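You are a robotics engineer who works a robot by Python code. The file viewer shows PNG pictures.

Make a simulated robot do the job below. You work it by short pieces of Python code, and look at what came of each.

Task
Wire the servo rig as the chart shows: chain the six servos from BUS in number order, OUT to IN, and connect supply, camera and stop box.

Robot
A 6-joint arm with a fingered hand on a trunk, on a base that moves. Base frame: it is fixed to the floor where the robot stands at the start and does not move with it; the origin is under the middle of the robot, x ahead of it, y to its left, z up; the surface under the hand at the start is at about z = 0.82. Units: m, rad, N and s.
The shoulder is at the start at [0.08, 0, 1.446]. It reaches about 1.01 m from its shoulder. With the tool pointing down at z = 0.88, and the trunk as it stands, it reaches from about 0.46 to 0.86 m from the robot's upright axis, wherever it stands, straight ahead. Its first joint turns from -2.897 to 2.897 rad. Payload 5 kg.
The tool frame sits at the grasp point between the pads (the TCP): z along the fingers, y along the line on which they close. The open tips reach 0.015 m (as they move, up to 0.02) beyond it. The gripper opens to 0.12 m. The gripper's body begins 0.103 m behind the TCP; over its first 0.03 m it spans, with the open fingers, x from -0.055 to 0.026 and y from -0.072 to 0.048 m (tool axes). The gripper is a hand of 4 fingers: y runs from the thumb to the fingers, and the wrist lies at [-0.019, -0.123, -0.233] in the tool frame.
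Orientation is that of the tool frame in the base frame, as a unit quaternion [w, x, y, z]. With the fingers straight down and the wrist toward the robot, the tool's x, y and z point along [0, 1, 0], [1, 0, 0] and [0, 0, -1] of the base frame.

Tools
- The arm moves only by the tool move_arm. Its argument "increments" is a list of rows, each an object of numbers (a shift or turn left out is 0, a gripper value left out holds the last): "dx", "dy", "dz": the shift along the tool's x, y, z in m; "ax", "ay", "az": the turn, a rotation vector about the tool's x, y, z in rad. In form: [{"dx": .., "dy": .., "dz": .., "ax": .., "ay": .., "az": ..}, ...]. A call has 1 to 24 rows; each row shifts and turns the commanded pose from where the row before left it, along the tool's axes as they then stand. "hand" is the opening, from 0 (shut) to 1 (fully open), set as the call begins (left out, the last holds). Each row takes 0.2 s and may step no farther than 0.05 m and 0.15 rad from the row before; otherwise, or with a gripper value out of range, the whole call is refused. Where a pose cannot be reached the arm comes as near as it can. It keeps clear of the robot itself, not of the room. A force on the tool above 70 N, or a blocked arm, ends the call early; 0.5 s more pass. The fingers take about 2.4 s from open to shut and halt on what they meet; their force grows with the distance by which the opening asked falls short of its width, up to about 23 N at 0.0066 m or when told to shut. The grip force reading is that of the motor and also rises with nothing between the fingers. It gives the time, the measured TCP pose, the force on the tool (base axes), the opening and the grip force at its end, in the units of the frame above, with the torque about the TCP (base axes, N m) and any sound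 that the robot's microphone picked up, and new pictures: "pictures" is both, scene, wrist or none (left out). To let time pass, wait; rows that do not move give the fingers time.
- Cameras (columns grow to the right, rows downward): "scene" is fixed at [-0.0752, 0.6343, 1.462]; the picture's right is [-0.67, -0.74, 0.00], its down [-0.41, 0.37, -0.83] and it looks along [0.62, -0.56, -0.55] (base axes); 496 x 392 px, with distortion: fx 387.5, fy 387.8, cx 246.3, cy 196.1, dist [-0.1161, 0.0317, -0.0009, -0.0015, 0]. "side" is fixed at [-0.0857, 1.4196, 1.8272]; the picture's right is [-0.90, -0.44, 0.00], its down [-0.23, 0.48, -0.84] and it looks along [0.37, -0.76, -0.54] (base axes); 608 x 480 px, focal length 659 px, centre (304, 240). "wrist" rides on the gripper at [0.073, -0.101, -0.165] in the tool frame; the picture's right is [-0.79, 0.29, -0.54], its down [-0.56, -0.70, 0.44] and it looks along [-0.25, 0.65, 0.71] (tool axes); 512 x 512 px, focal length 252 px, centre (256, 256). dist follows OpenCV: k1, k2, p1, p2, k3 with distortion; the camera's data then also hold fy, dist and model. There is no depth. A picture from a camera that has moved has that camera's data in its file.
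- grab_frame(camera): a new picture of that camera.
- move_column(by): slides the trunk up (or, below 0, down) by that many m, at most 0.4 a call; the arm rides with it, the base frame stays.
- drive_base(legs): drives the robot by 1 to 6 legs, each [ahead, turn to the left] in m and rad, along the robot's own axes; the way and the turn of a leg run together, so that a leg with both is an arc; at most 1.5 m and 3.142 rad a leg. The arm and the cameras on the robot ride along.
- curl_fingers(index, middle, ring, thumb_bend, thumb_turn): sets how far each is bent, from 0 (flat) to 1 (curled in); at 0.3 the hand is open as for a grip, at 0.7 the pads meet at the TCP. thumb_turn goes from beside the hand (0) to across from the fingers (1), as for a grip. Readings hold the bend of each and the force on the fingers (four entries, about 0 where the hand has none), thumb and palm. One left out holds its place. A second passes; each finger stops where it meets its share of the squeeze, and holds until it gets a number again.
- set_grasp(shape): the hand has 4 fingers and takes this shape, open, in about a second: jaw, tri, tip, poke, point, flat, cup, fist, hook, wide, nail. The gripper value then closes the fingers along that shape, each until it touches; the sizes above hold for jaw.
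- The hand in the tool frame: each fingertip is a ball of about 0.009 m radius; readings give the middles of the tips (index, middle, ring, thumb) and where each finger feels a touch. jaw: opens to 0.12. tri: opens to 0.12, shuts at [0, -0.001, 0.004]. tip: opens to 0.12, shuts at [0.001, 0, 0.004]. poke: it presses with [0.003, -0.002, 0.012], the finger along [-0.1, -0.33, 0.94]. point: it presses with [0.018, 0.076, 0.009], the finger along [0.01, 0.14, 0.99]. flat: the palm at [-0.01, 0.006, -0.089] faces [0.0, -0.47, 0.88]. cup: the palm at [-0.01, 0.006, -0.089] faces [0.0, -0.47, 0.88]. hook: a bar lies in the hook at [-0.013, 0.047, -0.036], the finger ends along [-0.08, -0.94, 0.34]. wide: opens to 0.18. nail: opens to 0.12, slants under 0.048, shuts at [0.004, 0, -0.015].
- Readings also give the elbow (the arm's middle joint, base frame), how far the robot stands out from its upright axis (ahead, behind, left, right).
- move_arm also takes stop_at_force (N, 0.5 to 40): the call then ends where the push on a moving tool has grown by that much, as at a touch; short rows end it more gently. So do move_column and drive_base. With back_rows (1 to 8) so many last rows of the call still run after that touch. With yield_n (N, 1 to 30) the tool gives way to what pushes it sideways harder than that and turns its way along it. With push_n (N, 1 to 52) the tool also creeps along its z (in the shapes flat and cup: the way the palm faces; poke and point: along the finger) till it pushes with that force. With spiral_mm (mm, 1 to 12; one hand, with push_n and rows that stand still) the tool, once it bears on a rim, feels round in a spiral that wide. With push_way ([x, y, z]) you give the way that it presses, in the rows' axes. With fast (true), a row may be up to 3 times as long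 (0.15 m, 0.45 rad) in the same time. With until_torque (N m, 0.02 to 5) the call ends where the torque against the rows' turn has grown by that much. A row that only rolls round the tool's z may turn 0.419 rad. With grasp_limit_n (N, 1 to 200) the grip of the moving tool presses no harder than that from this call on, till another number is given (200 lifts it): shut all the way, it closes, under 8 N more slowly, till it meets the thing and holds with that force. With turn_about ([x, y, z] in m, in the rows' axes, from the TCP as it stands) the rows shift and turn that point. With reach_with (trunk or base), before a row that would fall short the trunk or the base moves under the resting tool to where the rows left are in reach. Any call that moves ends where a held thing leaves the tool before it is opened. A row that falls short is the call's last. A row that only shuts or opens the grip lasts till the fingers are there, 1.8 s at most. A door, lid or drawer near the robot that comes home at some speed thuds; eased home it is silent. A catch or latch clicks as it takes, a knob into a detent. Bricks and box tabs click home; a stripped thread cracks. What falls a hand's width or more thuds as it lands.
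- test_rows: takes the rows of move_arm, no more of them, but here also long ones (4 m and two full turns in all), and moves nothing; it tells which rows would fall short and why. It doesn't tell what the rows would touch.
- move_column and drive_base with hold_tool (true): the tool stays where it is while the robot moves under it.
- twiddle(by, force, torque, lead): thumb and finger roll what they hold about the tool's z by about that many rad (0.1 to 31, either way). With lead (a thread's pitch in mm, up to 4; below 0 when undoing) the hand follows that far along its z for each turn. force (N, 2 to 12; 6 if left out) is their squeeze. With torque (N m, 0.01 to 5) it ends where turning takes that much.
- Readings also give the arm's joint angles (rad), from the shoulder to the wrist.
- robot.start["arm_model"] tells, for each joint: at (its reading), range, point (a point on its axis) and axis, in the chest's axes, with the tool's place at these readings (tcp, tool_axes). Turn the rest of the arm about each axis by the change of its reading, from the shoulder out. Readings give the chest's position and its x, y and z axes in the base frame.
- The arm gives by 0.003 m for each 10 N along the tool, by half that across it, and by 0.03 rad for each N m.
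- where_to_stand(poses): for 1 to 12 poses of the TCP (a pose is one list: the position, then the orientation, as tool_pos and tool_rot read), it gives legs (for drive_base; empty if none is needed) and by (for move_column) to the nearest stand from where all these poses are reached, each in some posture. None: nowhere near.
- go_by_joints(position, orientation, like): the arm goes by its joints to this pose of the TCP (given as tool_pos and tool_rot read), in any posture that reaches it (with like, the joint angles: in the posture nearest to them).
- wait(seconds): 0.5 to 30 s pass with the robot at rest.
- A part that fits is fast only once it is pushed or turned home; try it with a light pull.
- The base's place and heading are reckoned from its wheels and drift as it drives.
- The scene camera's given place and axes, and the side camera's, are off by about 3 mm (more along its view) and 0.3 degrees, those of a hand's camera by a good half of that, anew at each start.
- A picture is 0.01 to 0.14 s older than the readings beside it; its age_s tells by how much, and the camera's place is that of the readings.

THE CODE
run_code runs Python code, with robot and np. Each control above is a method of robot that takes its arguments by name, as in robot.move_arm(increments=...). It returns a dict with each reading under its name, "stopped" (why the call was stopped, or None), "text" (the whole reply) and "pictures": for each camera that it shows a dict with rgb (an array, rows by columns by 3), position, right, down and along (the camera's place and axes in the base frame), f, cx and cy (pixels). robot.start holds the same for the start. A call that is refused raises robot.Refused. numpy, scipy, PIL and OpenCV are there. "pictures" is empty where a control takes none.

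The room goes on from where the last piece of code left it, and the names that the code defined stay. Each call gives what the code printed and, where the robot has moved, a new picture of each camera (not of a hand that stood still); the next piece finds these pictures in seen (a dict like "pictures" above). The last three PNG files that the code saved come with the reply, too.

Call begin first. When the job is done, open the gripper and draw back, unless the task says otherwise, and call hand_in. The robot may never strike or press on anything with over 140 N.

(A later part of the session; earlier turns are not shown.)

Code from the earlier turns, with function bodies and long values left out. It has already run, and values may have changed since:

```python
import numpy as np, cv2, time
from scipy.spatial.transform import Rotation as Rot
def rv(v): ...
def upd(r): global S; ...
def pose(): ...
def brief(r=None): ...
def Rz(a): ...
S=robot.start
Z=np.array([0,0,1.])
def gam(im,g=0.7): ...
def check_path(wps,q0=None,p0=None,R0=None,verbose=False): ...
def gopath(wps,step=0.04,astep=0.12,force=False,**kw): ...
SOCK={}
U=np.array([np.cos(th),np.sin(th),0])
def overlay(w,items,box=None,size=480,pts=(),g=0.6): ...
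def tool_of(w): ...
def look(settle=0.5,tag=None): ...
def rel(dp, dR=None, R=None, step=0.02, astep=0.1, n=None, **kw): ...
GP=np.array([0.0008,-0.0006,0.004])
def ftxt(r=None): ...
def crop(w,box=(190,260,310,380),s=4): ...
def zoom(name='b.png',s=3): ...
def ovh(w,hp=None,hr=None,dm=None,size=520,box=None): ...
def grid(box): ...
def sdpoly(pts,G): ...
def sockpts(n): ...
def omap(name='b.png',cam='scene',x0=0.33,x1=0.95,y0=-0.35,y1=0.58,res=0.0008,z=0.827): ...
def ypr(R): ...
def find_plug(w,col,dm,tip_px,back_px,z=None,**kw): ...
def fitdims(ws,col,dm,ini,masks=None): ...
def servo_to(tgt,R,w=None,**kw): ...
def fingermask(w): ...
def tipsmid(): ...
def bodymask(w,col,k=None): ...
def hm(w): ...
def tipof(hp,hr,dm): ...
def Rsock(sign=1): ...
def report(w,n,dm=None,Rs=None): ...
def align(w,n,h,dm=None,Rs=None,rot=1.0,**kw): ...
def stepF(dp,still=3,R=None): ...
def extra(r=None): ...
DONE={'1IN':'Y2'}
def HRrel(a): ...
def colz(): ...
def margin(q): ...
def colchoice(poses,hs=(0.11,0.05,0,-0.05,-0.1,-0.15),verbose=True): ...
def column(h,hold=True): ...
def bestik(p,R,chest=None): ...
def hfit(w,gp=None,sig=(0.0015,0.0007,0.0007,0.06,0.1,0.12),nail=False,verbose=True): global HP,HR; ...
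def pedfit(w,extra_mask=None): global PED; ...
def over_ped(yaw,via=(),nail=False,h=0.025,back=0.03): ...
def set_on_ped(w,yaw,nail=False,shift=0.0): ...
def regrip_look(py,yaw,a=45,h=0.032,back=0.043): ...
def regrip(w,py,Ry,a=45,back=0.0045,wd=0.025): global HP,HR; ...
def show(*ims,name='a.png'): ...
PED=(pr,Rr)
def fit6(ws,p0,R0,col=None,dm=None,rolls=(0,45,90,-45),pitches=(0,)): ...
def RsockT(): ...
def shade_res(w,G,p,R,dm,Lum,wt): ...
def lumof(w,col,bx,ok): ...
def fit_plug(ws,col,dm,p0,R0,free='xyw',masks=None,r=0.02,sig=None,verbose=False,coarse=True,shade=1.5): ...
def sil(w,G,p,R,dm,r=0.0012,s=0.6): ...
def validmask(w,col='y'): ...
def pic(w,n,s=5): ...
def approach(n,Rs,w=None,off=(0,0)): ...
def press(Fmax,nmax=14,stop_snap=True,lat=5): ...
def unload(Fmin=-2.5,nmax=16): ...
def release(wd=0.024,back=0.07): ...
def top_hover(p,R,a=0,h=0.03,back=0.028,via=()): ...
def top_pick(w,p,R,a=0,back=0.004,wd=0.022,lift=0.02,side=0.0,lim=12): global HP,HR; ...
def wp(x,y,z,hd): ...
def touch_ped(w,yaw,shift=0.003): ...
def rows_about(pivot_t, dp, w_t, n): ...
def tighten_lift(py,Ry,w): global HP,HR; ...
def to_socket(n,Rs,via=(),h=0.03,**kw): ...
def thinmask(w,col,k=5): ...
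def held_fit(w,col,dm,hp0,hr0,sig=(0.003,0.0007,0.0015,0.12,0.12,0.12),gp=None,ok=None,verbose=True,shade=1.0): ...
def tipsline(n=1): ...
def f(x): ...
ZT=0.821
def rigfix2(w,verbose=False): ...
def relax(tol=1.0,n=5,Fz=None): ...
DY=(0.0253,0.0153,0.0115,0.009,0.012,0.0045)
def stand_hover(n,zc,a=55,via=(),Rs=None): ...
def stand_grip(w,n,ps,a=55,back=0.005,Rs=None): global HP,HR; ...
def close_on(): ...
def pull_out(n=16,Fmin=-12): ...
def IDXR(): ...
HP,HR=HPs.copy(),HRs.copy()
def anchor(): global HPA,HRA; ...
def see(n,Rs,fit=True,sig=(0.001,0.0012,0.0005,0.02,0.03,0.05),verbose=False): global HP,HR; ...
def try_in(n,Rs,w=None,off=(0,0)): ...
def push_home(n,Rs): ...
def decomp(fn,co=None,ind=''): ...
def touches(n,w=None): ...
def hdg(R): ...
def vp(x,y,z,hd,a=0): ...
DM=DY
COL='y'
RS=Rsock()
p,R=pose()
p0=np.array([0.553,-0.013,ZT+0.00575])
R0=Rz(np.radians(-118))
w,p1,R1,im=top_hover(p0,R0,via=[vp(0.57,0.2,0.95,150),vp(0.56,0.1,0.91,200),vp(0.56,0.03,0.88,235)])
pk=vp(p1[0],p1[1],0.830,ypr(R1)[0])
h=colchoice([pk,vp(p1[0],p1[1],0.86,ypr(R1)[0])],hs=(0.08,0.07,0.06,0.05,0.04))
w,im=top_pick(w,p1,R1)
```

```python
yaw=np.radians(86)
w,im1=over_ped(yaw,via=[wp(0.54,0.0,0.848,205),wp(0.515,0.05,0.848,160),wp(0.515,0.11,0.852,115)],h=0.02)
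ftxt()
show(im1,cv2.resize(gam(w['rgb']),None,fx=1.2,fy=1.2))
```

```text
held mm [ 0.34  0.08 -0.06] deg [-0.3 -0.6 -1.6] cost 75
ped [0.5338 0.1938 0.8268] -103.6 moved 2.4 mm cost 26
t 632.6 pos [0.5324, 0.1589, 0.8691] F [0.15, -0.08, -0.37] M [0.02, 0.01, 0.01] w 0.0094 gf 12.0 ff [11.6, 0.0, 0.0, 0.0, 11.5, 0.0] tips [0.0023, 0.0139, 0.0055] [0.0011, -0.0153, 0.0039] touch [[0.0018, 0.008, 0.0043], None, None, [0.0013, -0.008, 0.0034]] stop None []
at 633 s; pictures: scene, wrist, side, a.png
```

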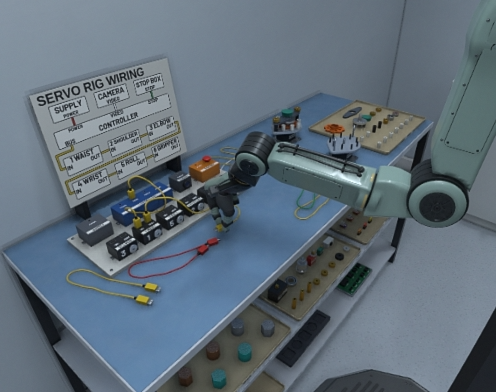

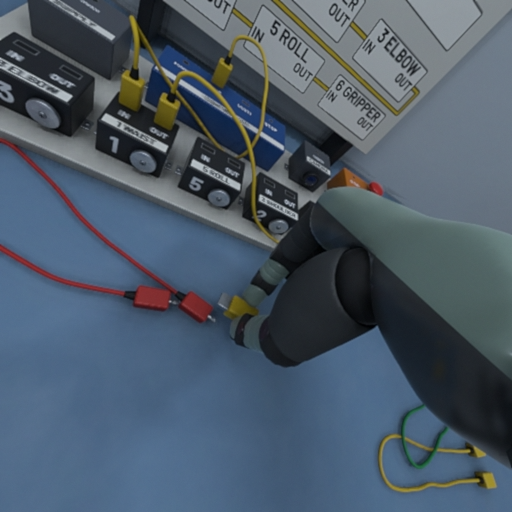

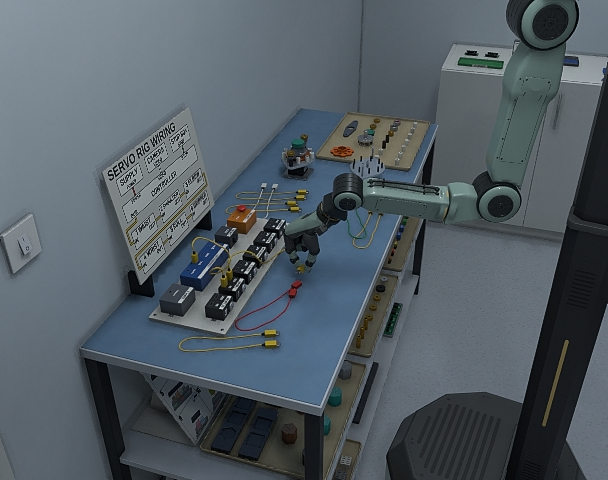

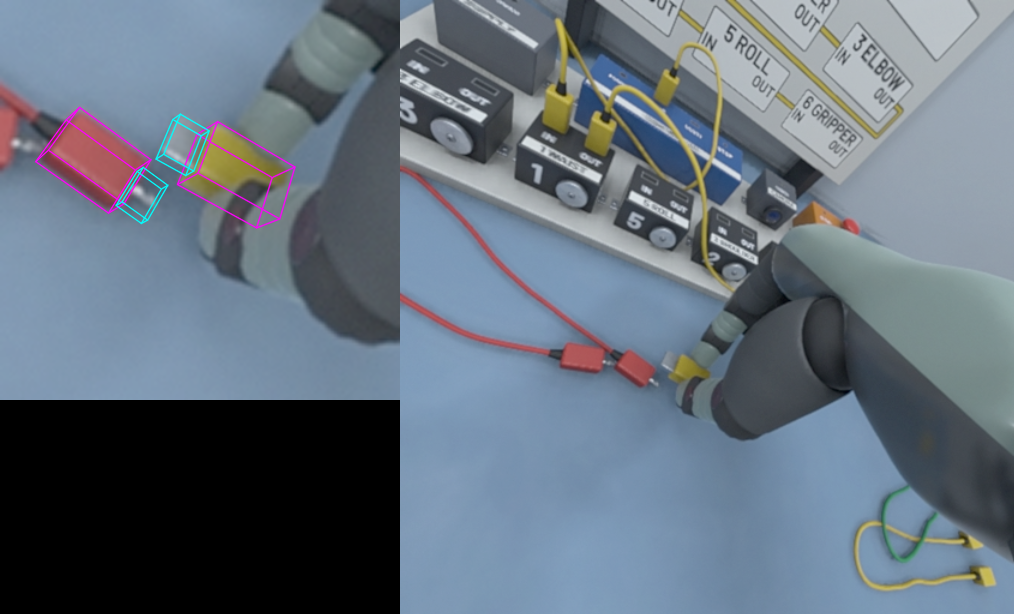

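```python
def slide_down(pt,dz=0.0005,lim=2):
    upd(robot.move_arm(increments=[{}]*4,hand=0,grasp_limit_n=lim))
    log=[]
    for i in range(12):
        p,R=pose(); hh=(p+R@GP)[2]-pt[2]
        if hh<dz+0.0004: break
        F=stepF([0,0,-0.001]); log.append('%.1f/%.1f'%(F[2],hh*1000))
        if F[2]>7: break
    p,R=pose(); print('slide',' '.join(log),'pinch over centre %.1f'%(((p+R@GP)[2]-pt[2])*1000),S['finger forces'])
def lean(pt,yaw,deg=54,n=16,up=0.001):
    p,R=pose(); Rb=R@rv([0,np.radians(deg),0]); c=p+R@GP
    ck=check_path([(c-Rb@GP,Rb)])
    if ck[0]>0.002 or ck[2]<0.93: print('LEAN not reachable',ck); raise RuntimeError('lean')
    r=upd(robot.move_arm(increments=rows_about(GP,[0,0,up],[0,np.radians(deg),0],n)))
    w=look(); ftxt()
    py,Ry,c=fit_plug([w],COL,DM,pt,Rz(yaw),free='xywp',masks=[1-validmask(w)],coarse=False)
    print('on rest',py,ypr(Ry).round(1),'cost %.0f'%c)
    return w,py,Ry,overlay(w,[(py,Ry,DM)],(205,275,285,355),size=360)
w,pt,im1=touch_ped(w,yaw)
slide_down(pt)
w=look(); im2=overlay(w,[(pt,Rz(yaw),DM),PED+(DY,)],(205,275,285,355),size=360)
w,py,Ry,im3=lean(pt,yaw,52)
show(im1,im2,im3,crop(w,(205,275,285,355),4.5))
```

```text
set down at [-1.5 -0.6 -0. ] [12.3, 0.1, 0.1, 0.1, 12.2, 0.0]
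slide 1.5/5.6 2.2/3.9 3.2/3.4 1.4/1.5 pinch over centre 0.8 [1.8, 0.0, 0.0, 0.0, 1.8, 0.0]
t 647.6 pos [0.5304, 0.1885, 0.8436] F [-0.15, -0.27, 0.25] M [-0.01, 0.02, 0.02] w 0.0089 gf 1.9 ff [1.3, 0.1, 0.1, 0.1, 1.4, 0.1] tips [0.0019, 0.0121, 0.0057] [0.0001, -0.0142, 0.0028] touch [[0.0017, 0.0078, 0.0054], None, None, [0.0009, -0.0077, 0.0026]] stop None []
on rest [0.5321 0.1971 0.8388] [ 87.6 -11.7  -0. ] cost 36
at 648 s; pictures: scene, wrist, side, a.png
```

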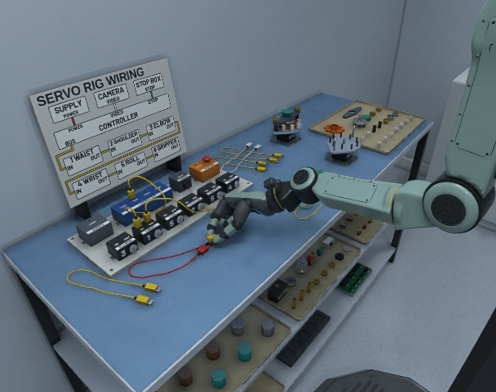

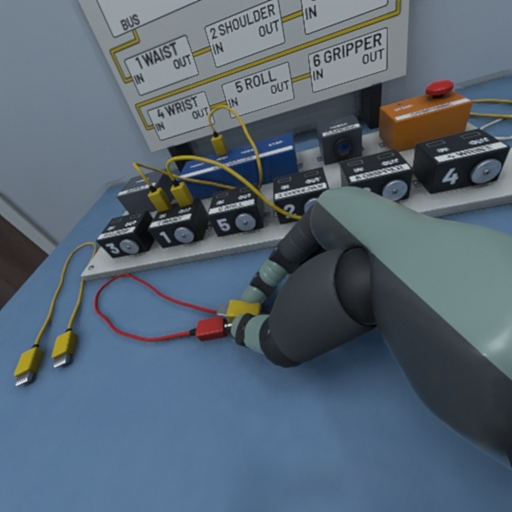

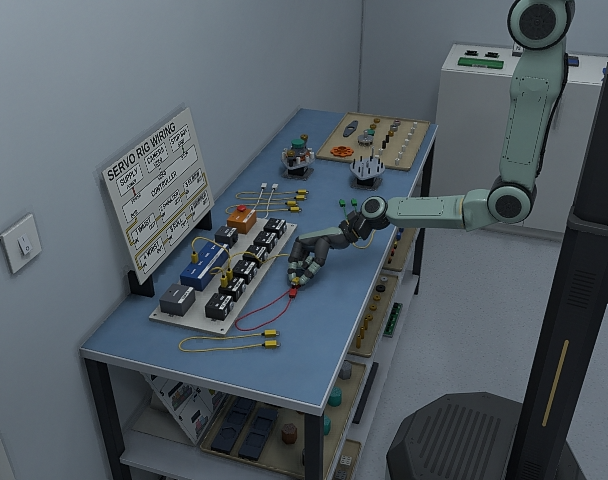

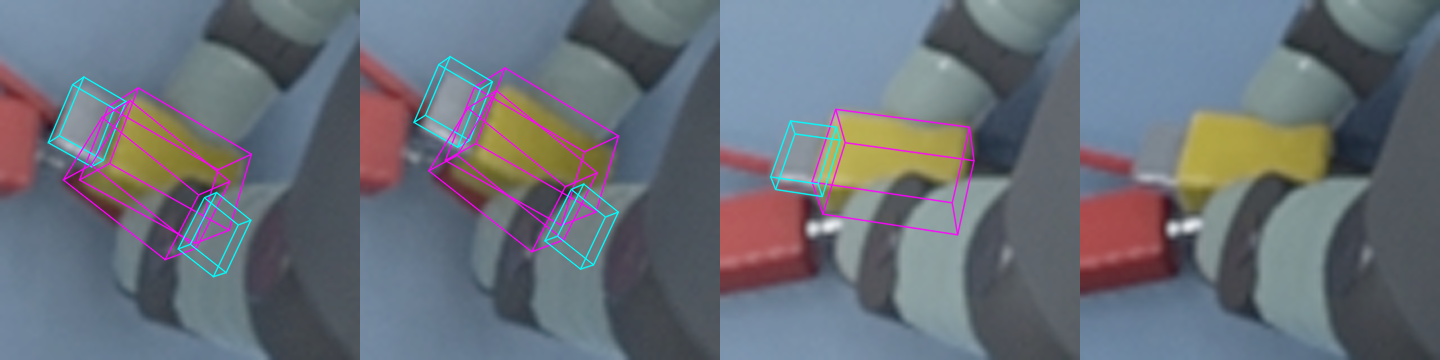

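```python
GLIM=14
def tighten_lift(py,Ry,w,h=0.03):
    global HP,HR
    p,R=tool_of(w); HP=R.T@(py-p); HR=R.T@Ry
    upd(robot.move_arm(increments=[{}]*5,hand=0,grasp_limit_n=GLIM))
    rel([0,0,h],step=0.006); w=look()
    off=HR.T@(HP-GP); print('centre from pinch',(off*1000).round(1))
    HP=GP+HR@np.array([off[0],0.0003,np.clip(off[2],-0.002,0.002)])
    hfit(w,sig=(0.001,0.0005,0.0005,0.05,0.06,0.08)); anchor()
    print('a_rel %.1f'%np.degrees(np.arctan2(HR[2,0],HR[0,0])),'gf',S['gripper_force']); return w
w=tighten_lift(py,Ry,w); ftxt()
show(ovh(w,dm=DM,size=400,box=(205,275,285,355)))
def sockpose(n,Rs,h):
    Ri=Rs@HR.T; return (SOCK[n]+Z*h-Ri@tipof(HP,HR,DM),Ri)
print(colchoice([sockpose('2IN',RS,0.03),sockpose('2IN',RS,-0.009)]))
```

```text
centre from pinch [ 5.4 -0.6 -4.1]
held mm [-0.56 -0.57  0.1 ] deg [-3.1  1.9  3.7] cost 62
a_rel 41.3 gf 14.1
t 650.6 pos [0.5333, 0.1885, 0.872] F [0.11, -0.24, -0.1] M [0.01, -0.01, -0.01] w 0.0063 gf 14.1 ff [12.5, 0.1, 0.0, 0.0, 12.5, 0.0] tips [0.0026, 0.011, 0.0049] [-0.0006, -0.0117, 0.0029] touch [[0.0028, 0.0077, 0.0052], None, None, [0.0006, -0.0079, 0.0037]] stop None []
0.11 [0.48 0.47]
0.05 [0.45 0.47]
0 [0.45 0.45]
-0.05 [0.47 0.45]
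-0.1 [0.5  0.47]
-0.15 [0.37 0.3 ]
-0.1
at 651 s; pictures: scene, wrist, side, a.png
```

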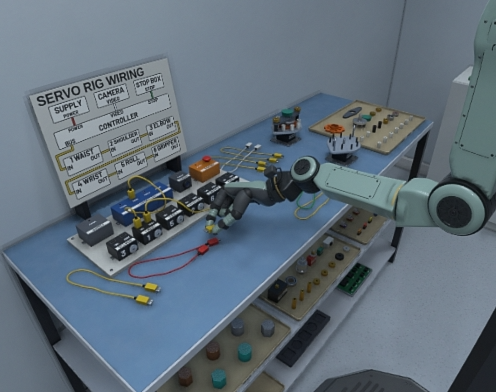

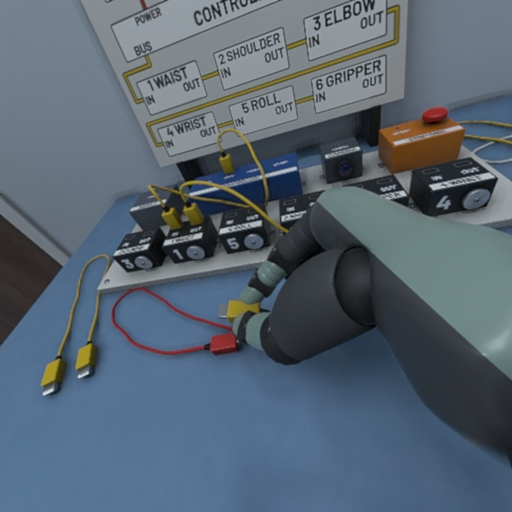

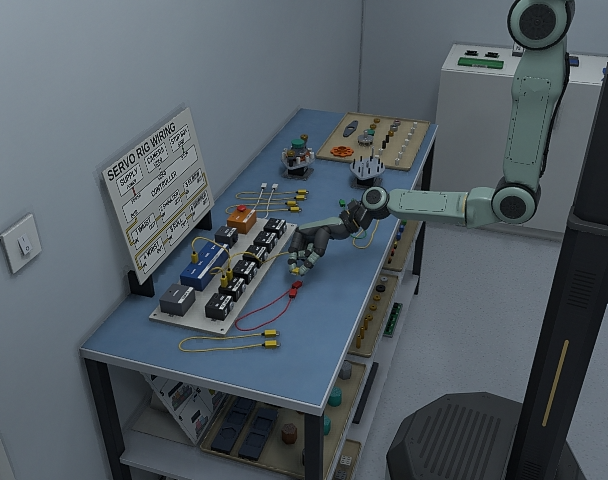

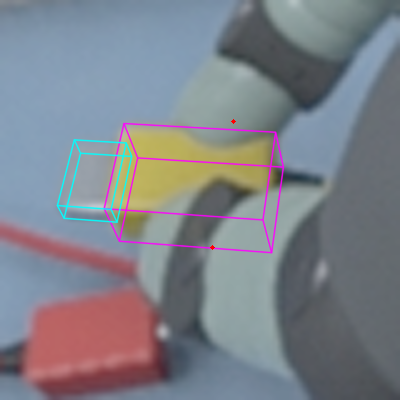

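```python
w=look(); ftxt(); print(S['bend'])
show(crop(w,(205,280,285,350),8),ovh(w,dm=DM,size=640,box=(205,280,285,350)))
print(HR.T@(HP-GP), ypr(HR))
```

```text
t 651.1 pos [0.5334, 0.1885, 0.8721] F [0.14, 0.19, -0.56] M [0.04, -0.02, 0.0] w 0.0063 gf 14.1 ff [12.3, 0.0, 0.0, 0.0, 12.4, 0.1] tips [0.0026, 0.011, 0.0049] [-0.0006, -0.0117, 0.0029] touch [[0.0023, 0.0079, 0.005], None, None, [0.0002, -0.0085, 0.0036]] stop None []
[0.67, 1.0, 1.0, 0.68, 1.0]
[ 0.0048 -0.0002 -0.0019] [ -11.1345  -40.7488 -177.2108]
at 651 s; pictures: scene, wrist, side, a.png
```

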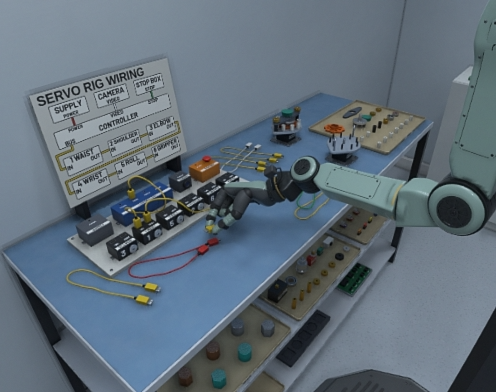

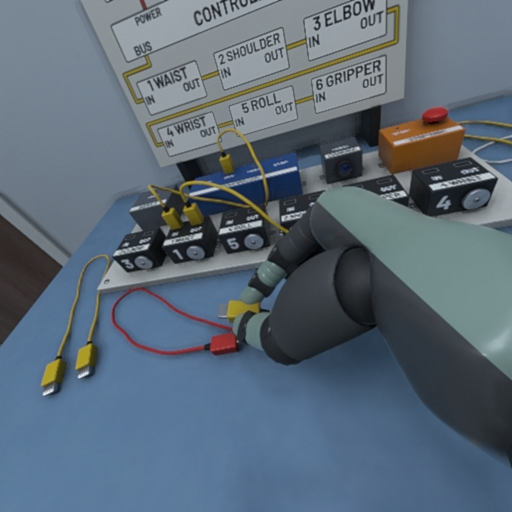

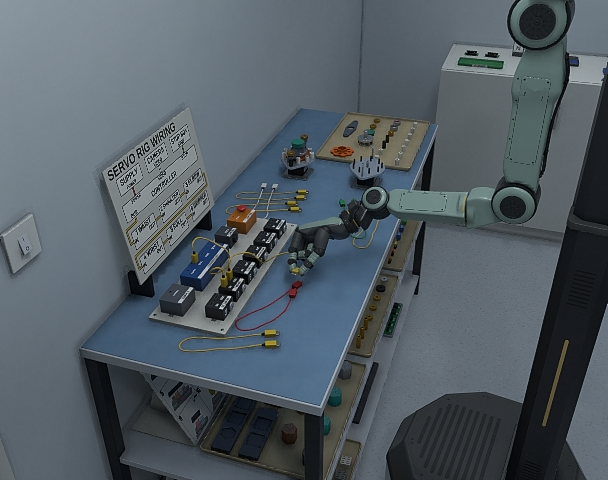

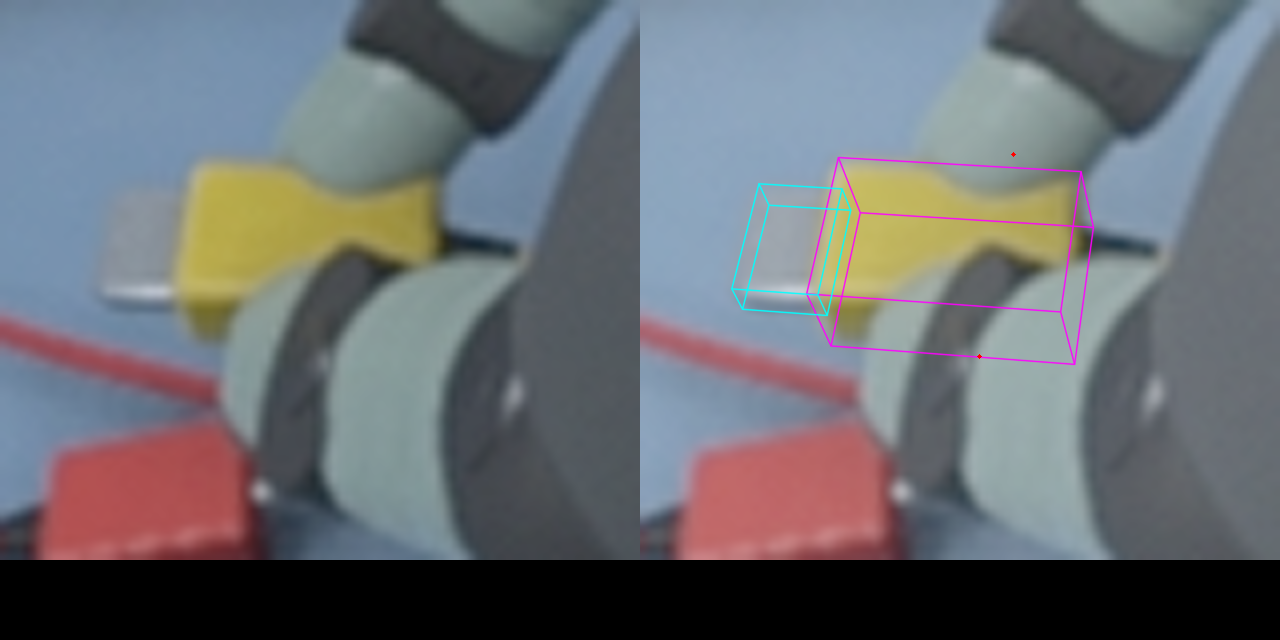

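```python
def slerp(Ra,Rb,t): return rv(Rot.from_matrix(Rb@Ra.T).as_rotvec()*t)@Ra
def via_sock(n,Rs,back=0.06,up=0.05):
    p,R=pose(); pe,Re=sockpose(n,Rs,up); pe=pe-U*back
    pm=(p+pe)/2; pm[2]=max(p[2]+0.02,pe[2]-0.005)
    return [(pm,slerp(R,Re,0.5)),(pe,Re)]
w=to_socket('2IN',RS,via_sock('2IN',RS)); ftxt()
show(pic(w,'2IN',5),cv2.resize(gam(w['rgb']),None,fx=1.2,fy=1.2))
```

```text
rigfix [('2IN', 0.8), ('6IN', 0.89)] [-0.04 -0.72 -0.41] 0.02
held mm [-0.06 -0.08 -0.33] deg [-1.1 -0.4  0.8] cost 104
tip-socket uvz mm [ 0.92  0.11 11.15] tilt about u,v,z deg [-0.7  0.4  1.3]
t 660.6 pos [0.6849, 0.172, 0.9052] F [0.16, 0.37, -0.54] M [-0.01, 0.0, 0.01] w 0.0063 gf 13.9 ff [12.4, 0.0, 0.0, 0.0, 12.4, 0.0] tips [0.0026, 0.011, 0.0049] [-0.0009, -0.0128, 0.003] touch [[0.0029, 0.0077, 0.0052], None, None, [-0.0004, -0.0076, 0.0037]] stop None []
at 661 s; pictures: scene, wrist, side, a.png
```

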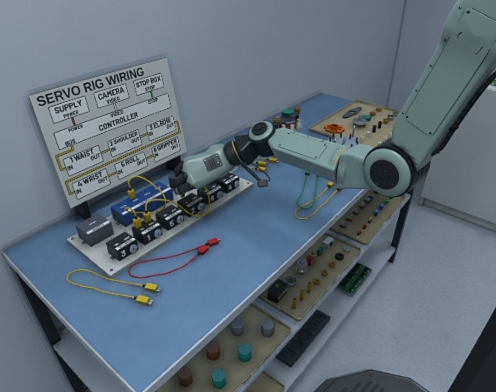

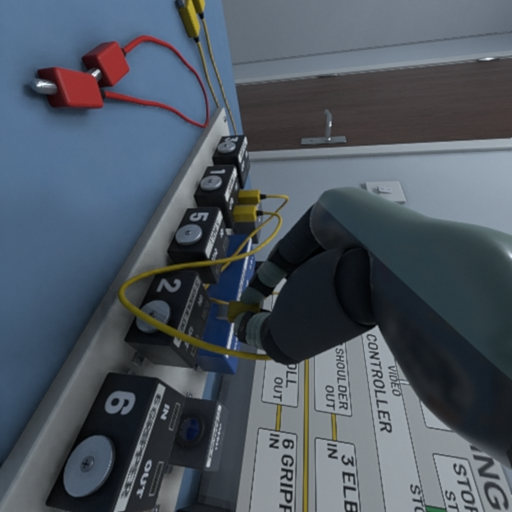

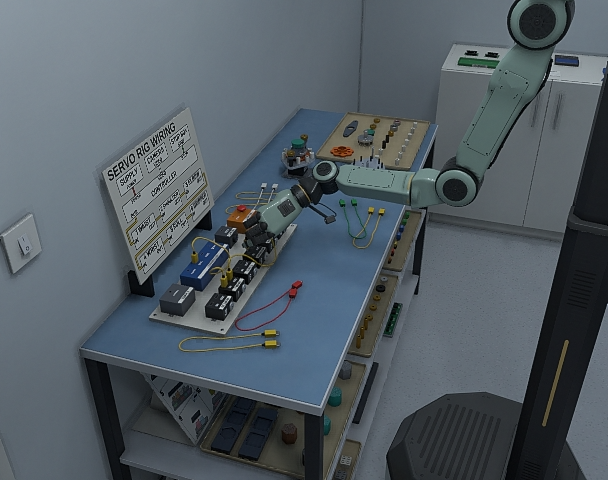

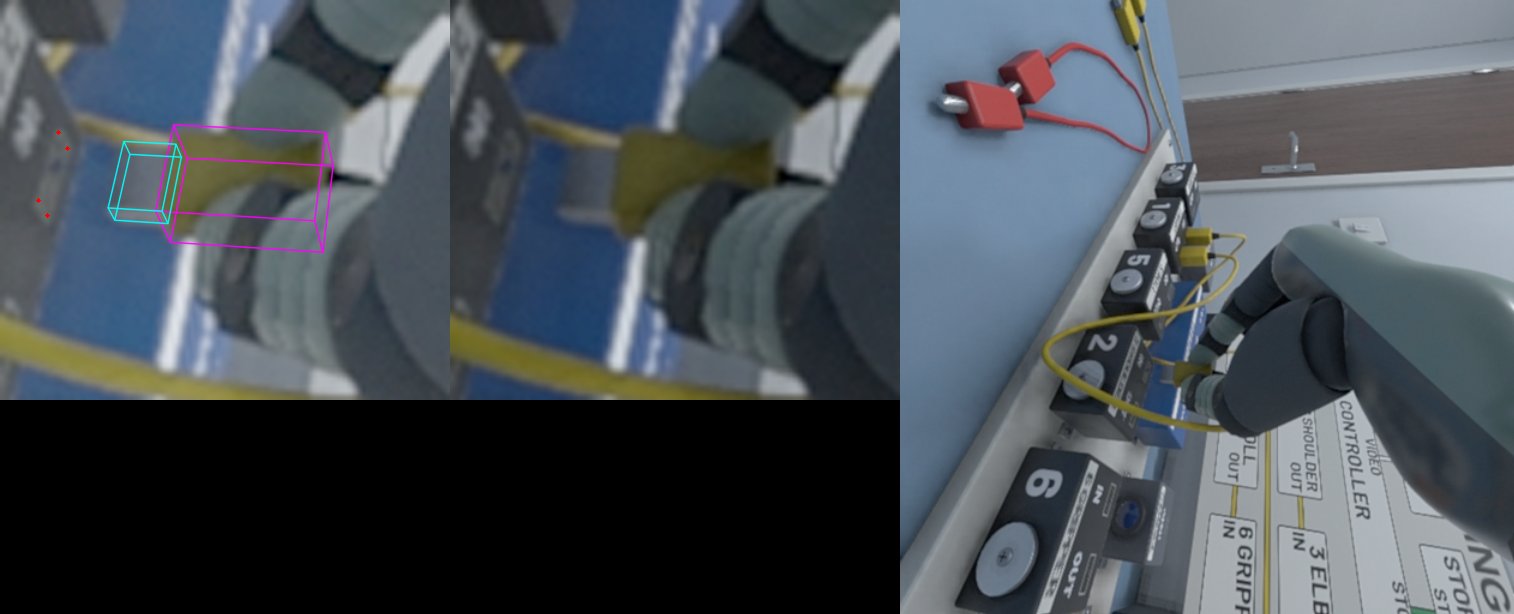

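```python
anchor()
w,t,F,im=try_in('2IN',RS,w); ftxt(); show(im)
```

```text
tip-socket uvz mm [-0.43 -0.97  3.24] tilt about u,v,z deg [-0.6  0.  -0.2]
tip-socket uvz mm [0.98 0.03 3.1 ] tilt about u,v,z deg [-0.6  0.  -0.1]
tip-socket uvz mm [-0.84  0.13  2.99] tilt about u,v,z deg [-0.6 -0.  -0.1]
press -0.2/96.5 0.2/95.2 0.1/94.2 -0.2/94.2 1.6/94.0 2.1/91.7 3.7/91.8 4.0/91.9 4.5/91.7 5.2/91.6 F [-0.   1.7  5.2]
tip-socket uvz mm [-0.09  0.06 -2.58] tilt about u,v,z deg [-2.8 -1.9 -0.1]
t 673.5 pos [0.6816, 0.1715, 0.8916] F [-0.18, 1.42, 4.88] M [0.03, -0.03, 0.0] w 0.0062 gf 14.0 ff [13.2, 0.0, 0.0, 0.0, 12.2, 0.1] tips [0.003, 0.0112, 0.0044] [-0.0024, -0.0106, 0.0017] touch [[0.0024, 0.0086, 0.0053], None, None, [-0.001, -0.0074, 0.0024]] stop None []
at 674 s; pictures: scene, wrist, side, a.png
```

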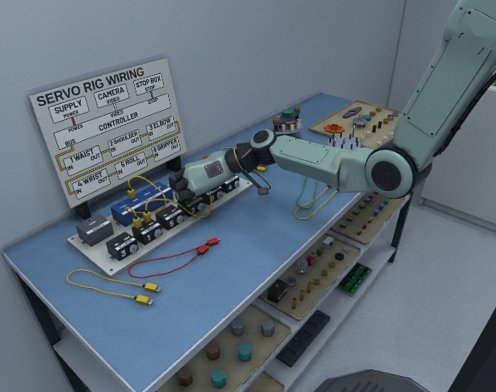

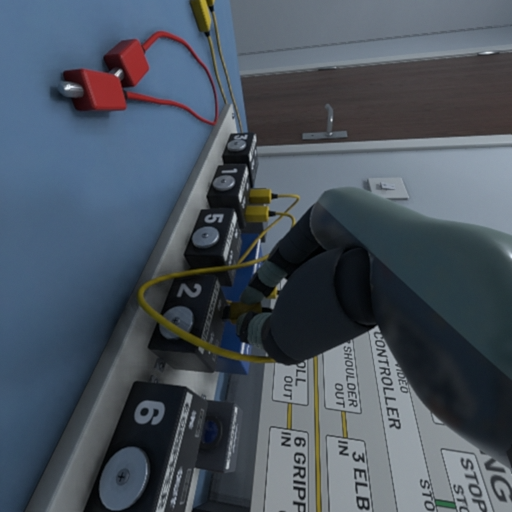

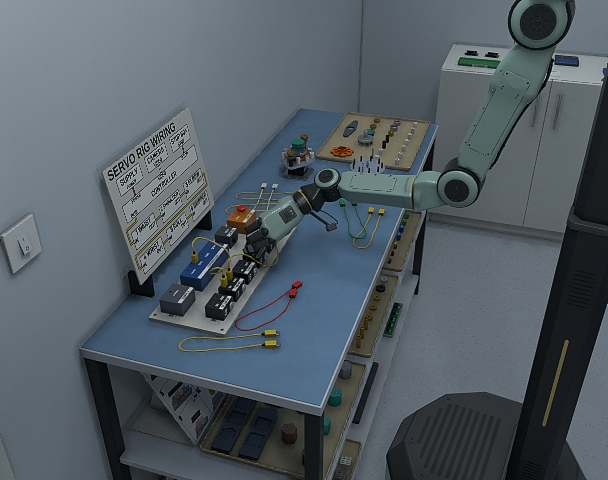

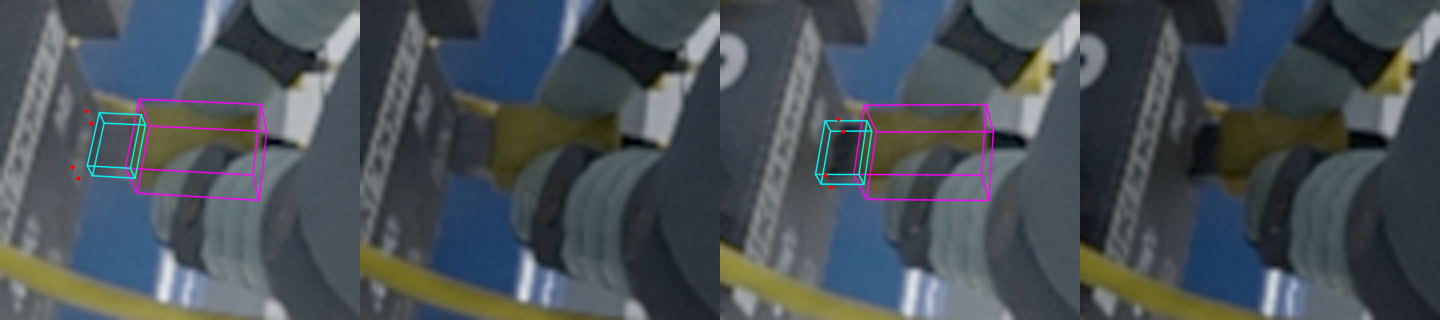

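```python
ok_,im=push_home('2IN',RS); ftxt(); show(im); print(ok_)
```

```text
press 6.1/89.6 7.1/88.5 7.8/88.7 8.4/87.4 8.6/87.4 9.2/85.4 9.8/85.1 8.9/84.1 9.1/82.8 ['heard: snap'] F [-0.2  2.5  9.1]
press 9.4/82.5 9.8/82.4 11.7/80.9 F [-0.8  2.7 11.7]
tip-socket uvz mm [ -1.42   1.02 -11.27] tilt about u,v,z deg [ 5.2 -1.1 -0.9]
pull 9.7/81.1 8.7/81.2 6.9/81.4 5.2/81.4 2.9/81.7 2.7/81.8 1.1/83.0 -0.5/83.5 -4.0/84.8 F [-0.  -0.7 -4. ]
t 692.9 pos [0.6836, 0.1708, 0.8848] F [0.04, -0.68, -3.98] M [-0.04, -0.01, -0.02] w 0.0057 gf 13.9 ff [13.2, 0.0, 0.0, 0.1, 13.9, 0.1] tips [0.003, 0.0112, 0.0044] [-0.0024, -0.0111, 0.0024] touch [[0.0028, 0.0082, 0.0055], None, None, [-0.001, -0.0072, 0.0035]] stop None []
True
at 693 s; pictures: scene, wrist, side, a.png
```

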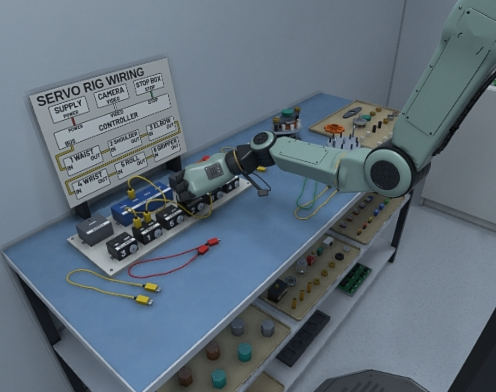

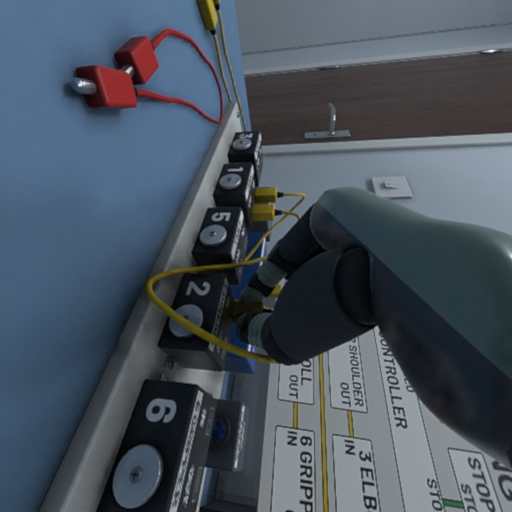

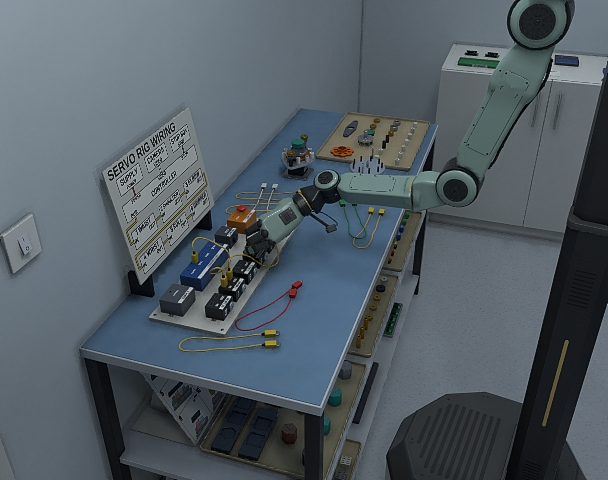

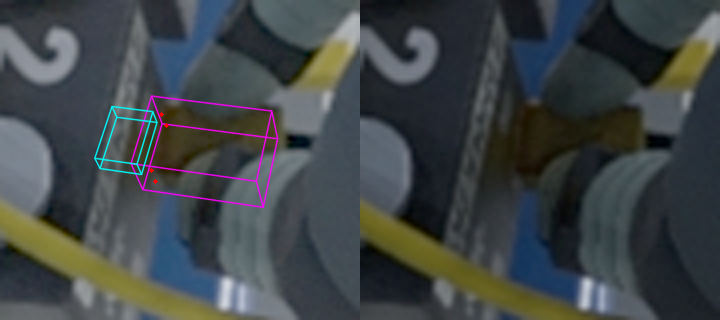

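```python
DONE['2IN']='Y3'
release(); 
r=rel(-U*0.03+Z*0.04,step=0.01,stop_at_force=3); ftxt()
w=look(); show(cv2.resize(gam(w['rgb']),None,fx=1.5,fy=1.5)); zoom()
```

```text
t 701.5 pos [0.6009, 0.1567, 0.9746] F [0.5, -0.6, 0.9] M [0.02, -0.01, -0.01] w 0.025 gf 0.0 ff [0.0, 0.1, 0.0, 0.0, 0.1, 0.0] tips [0.0011, 0.0212, 0.0054] [-0.0004, -0.0228, 0.0034] touch None stop None []
at 702 s; pictures: scene, wrist, side, a.png, b.png
```

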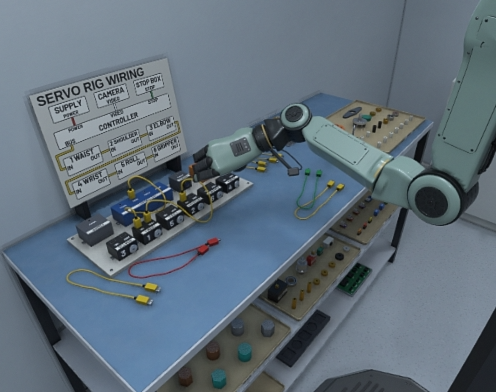

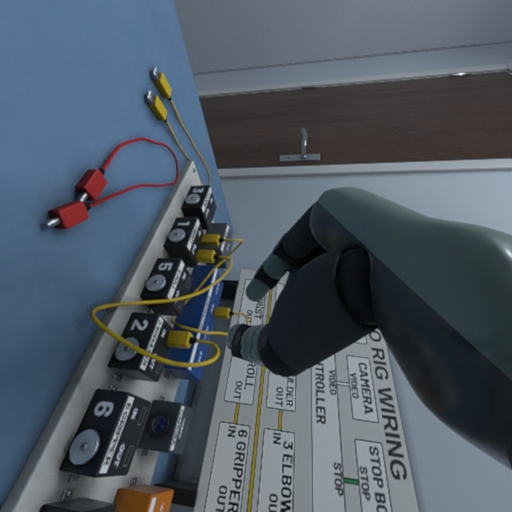

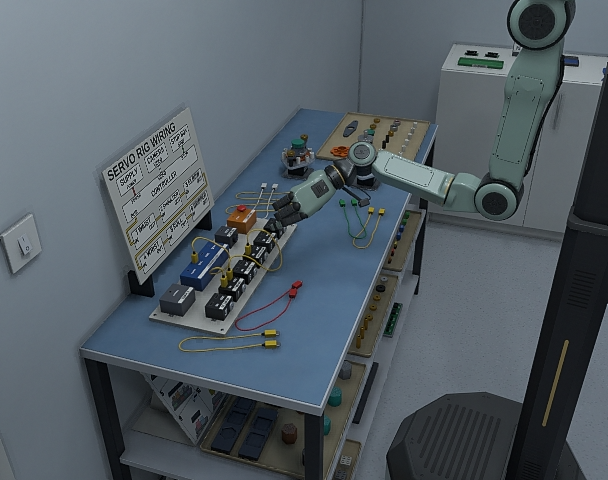

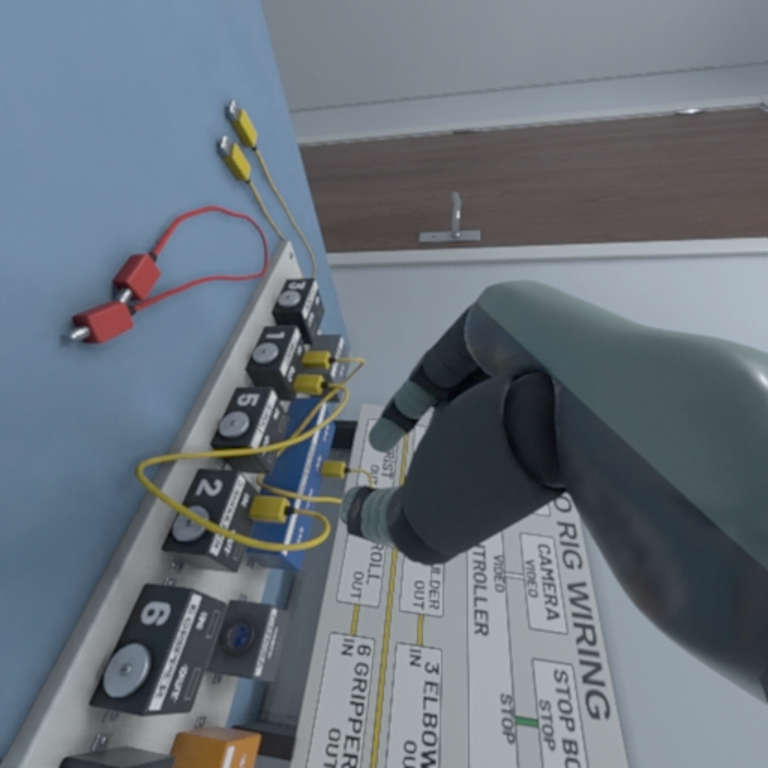

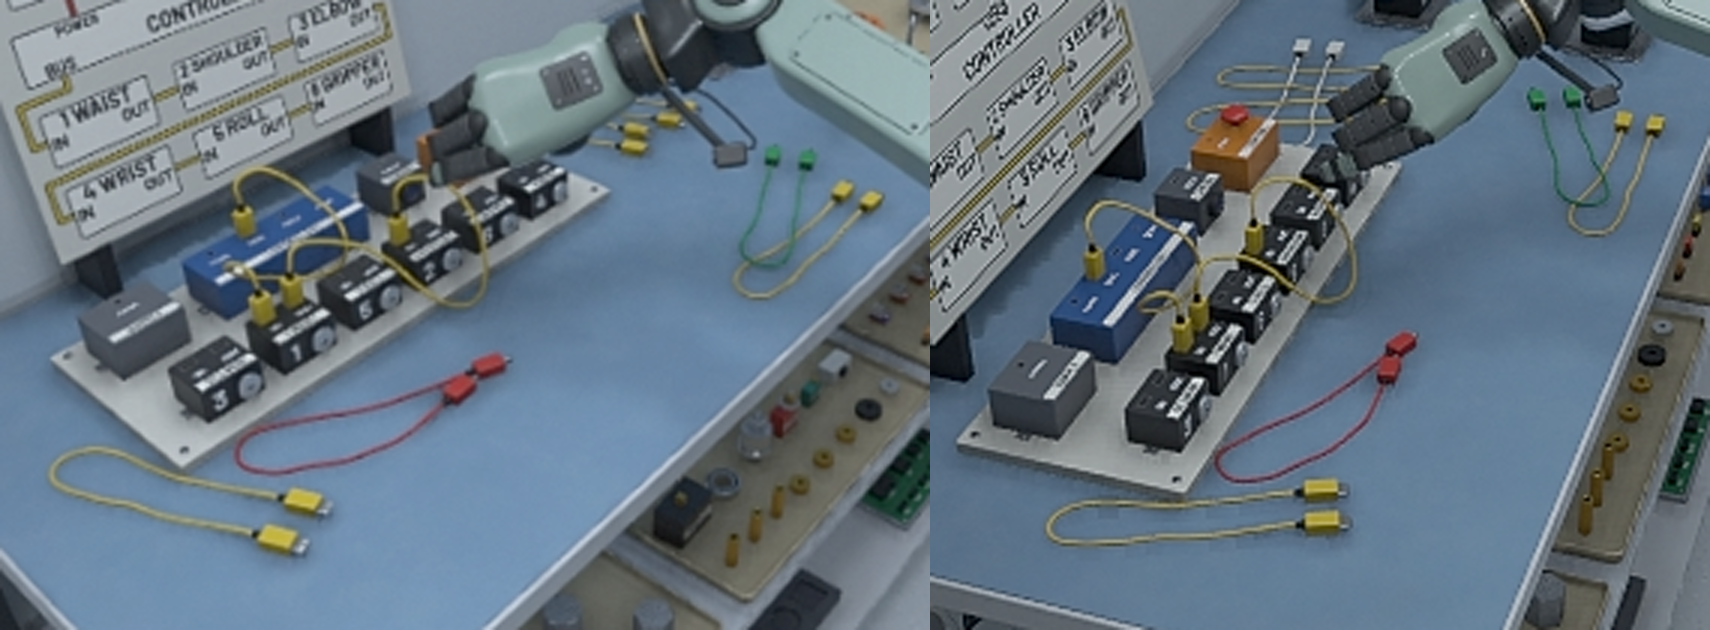

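```python
print('pick'); colchoice([vp(0.503,0.39,0.832,212),vp(0.484,0.422,0.832,212),vp(0.503,0.39,0.86,212)])
print('rest 256'); colchoice([vp(0.533,0.195,0.842,256,a) for a in (0,25,52)]+[vp(0.533,0.22,0.87,256)])
print('own rest 32'); colchoice([vp(0.484,0.422,0.842,32,a) for a in (0,25,52)])
print('3IN'); colchoice([sockpose('3IN',RS,0.03),sockpose('3IN',RS,-0.009)])
```

```text
pick
0.11 [-0.4  -0.42  0.13]
0.05 [0.39 0.38 0.51]
0 [0.45 0.49 0.38]
-0.05 [0.33 0.37 0.26]
-0.1 [0.22 0.26 0.16]
-0.15 [0.12 0.15 0.06]
rest 256
0.11 [-0.59 -2.02 -4.08 -0.35]
0.05 [ 0.15 -1.23 -3.28  0.07]
0 [-0.3  -0.63 -2.64 -0.63]
-0.05 [-1.28 -0.09 -2.22 -1.51]
-0.1 [-2.01 -0.82 -1.99 -2.2 ]
-0.15 [-2.71 -1.34 -2.42 -2.74]
own rest 32
0.11 [-0.64  0.36  0.21]
0.05 [0.25 0.52 0.11]
0 [0.22 0.4  0.27]
-0.05 [0.09 0.29 0.41]
-0.1 [-0.21  0.2   0.46]
-0.15 [-1.13  0.04  0.21]
3IN
0.11 [0.33 0.24]
0.05 [0.49 0.39]
0 [0.55 0.52]
-0.05 [0.56 0.55]
-0.1 [0.6  0.57]
-0.15 [0.54 0.47]
at 702 s; pictures: none, as the robot has not moved
```

```python
DM=DY; COL='y'; RS=Rsock()
p,R=pose()
gopath([vp(0.54,0.22,0.97,190,-15)]); column(0.02)
p0=np.array([0.503,0.390,ZT+0.00575]); R0=Rz(np.radians(-148))
w,p1,R1,im=top_hover(p0,R0,via=[vp(0.52,0.36,0.93,208)])
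show(im,cv2.resize(gam(w['rgb']),None,fx=1.2,fy=1.2)); brief()
```

```text
plug [0.5043 0.3902 0.8267] [-146.7   -0.     0. ] moved 1.3 cost 40
t 707.7 pos [0.527, 0.4052, 0.8598] F [-0.4, -0.4, -0.1] M [-0.01, -0.04, 0.02] w 0.025 gf 0.0 ff [0.1, 0.0, 0.1, 0.1, 0.0, 0.0] q [-0.529, 0.663, 0.0, 0.792, 0.651, -1.501, -1.665] stop None
at 708 s; pictures: scene, wrist, side, a.png
```

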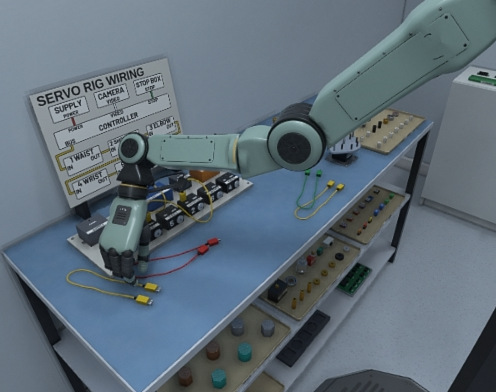

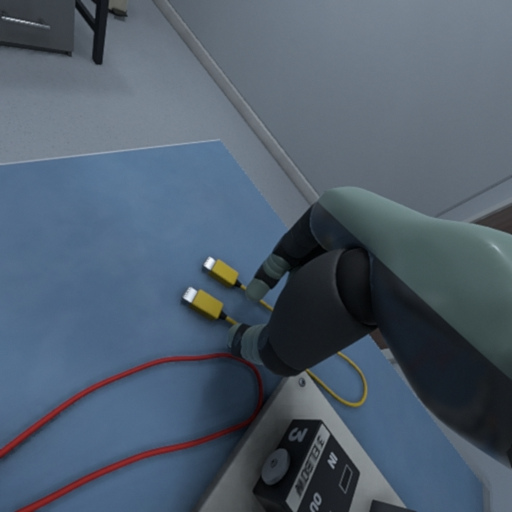

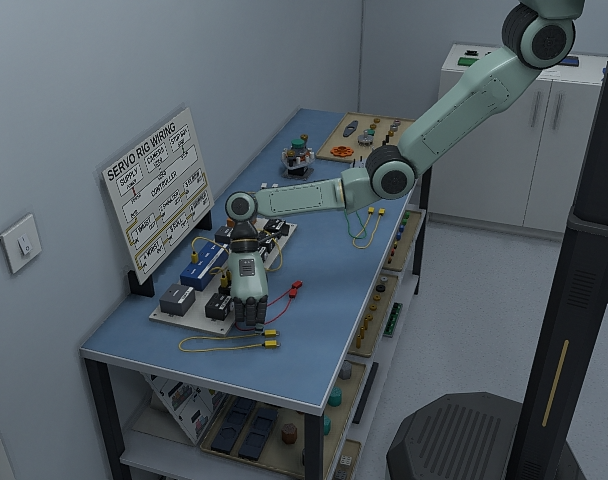

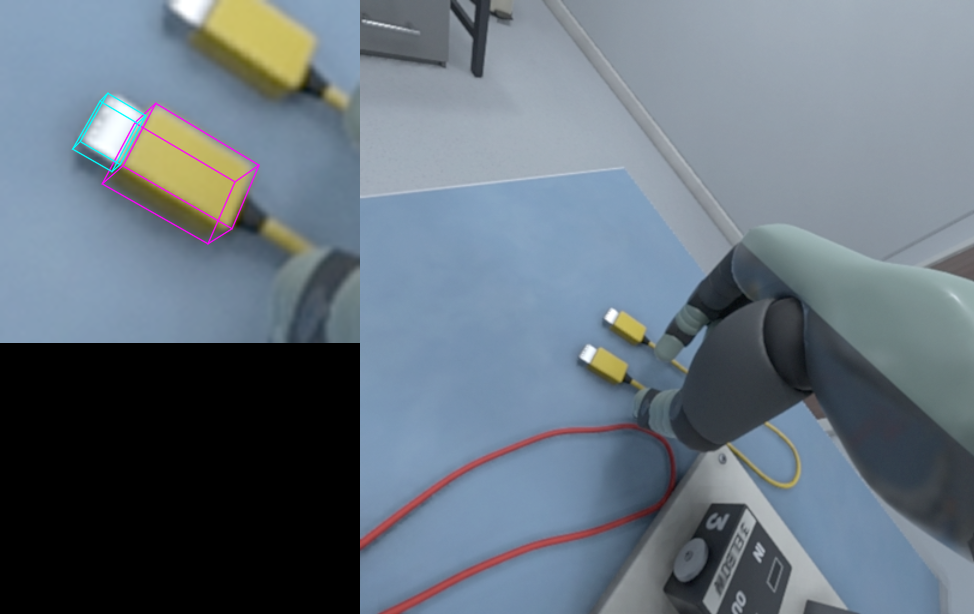

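```python
w,im=top_pick(w,p1,R1)
show(im); brief()
```

```text
plug centre from pinch (mm, plug axes) [ 3.5 -2.4 -5.7] pinch height 11.5 ff [0.0, 0.0, 0.1, 0.0, 0.5, 0.1]
t 719.2 pos [0.5067, 0.3933, 0.8531] F [0.0, 0.04, 0.03] M [-0.03, 0.01, -0.01] w 0.0127 gf 12.0 ff [10.2, 0.1, 0.1, 0.0, 10.3, 0.0] tips [0.0018, 0.0143, 0.0044] [0.0001, -0.0146, 0.0023] touch [[0.0019, 0.0082, 0.005], None, None, [0.0005, -0.0079, 0.0032]] stop None []
held mm [-0.23 -0.06  0.35] deg [ -2.4  -4.7 -12. ] cost 144
t 719.2 pos [0.5067, 0.3933, 0.8531] F [-0.5, 0.4, -0.1] M [-0.03, 0.01, -0.01] w 0.0127 gf 12.0 ff [10.2, 0.1, 0.1, 0.0, 10.3, 0.0] q [-0.532, 0.578, 0.0, 0.923, 0.649, -1.545, -1.649] stop None
at 719 s; pictures: scene, wrist, side, a.png
```

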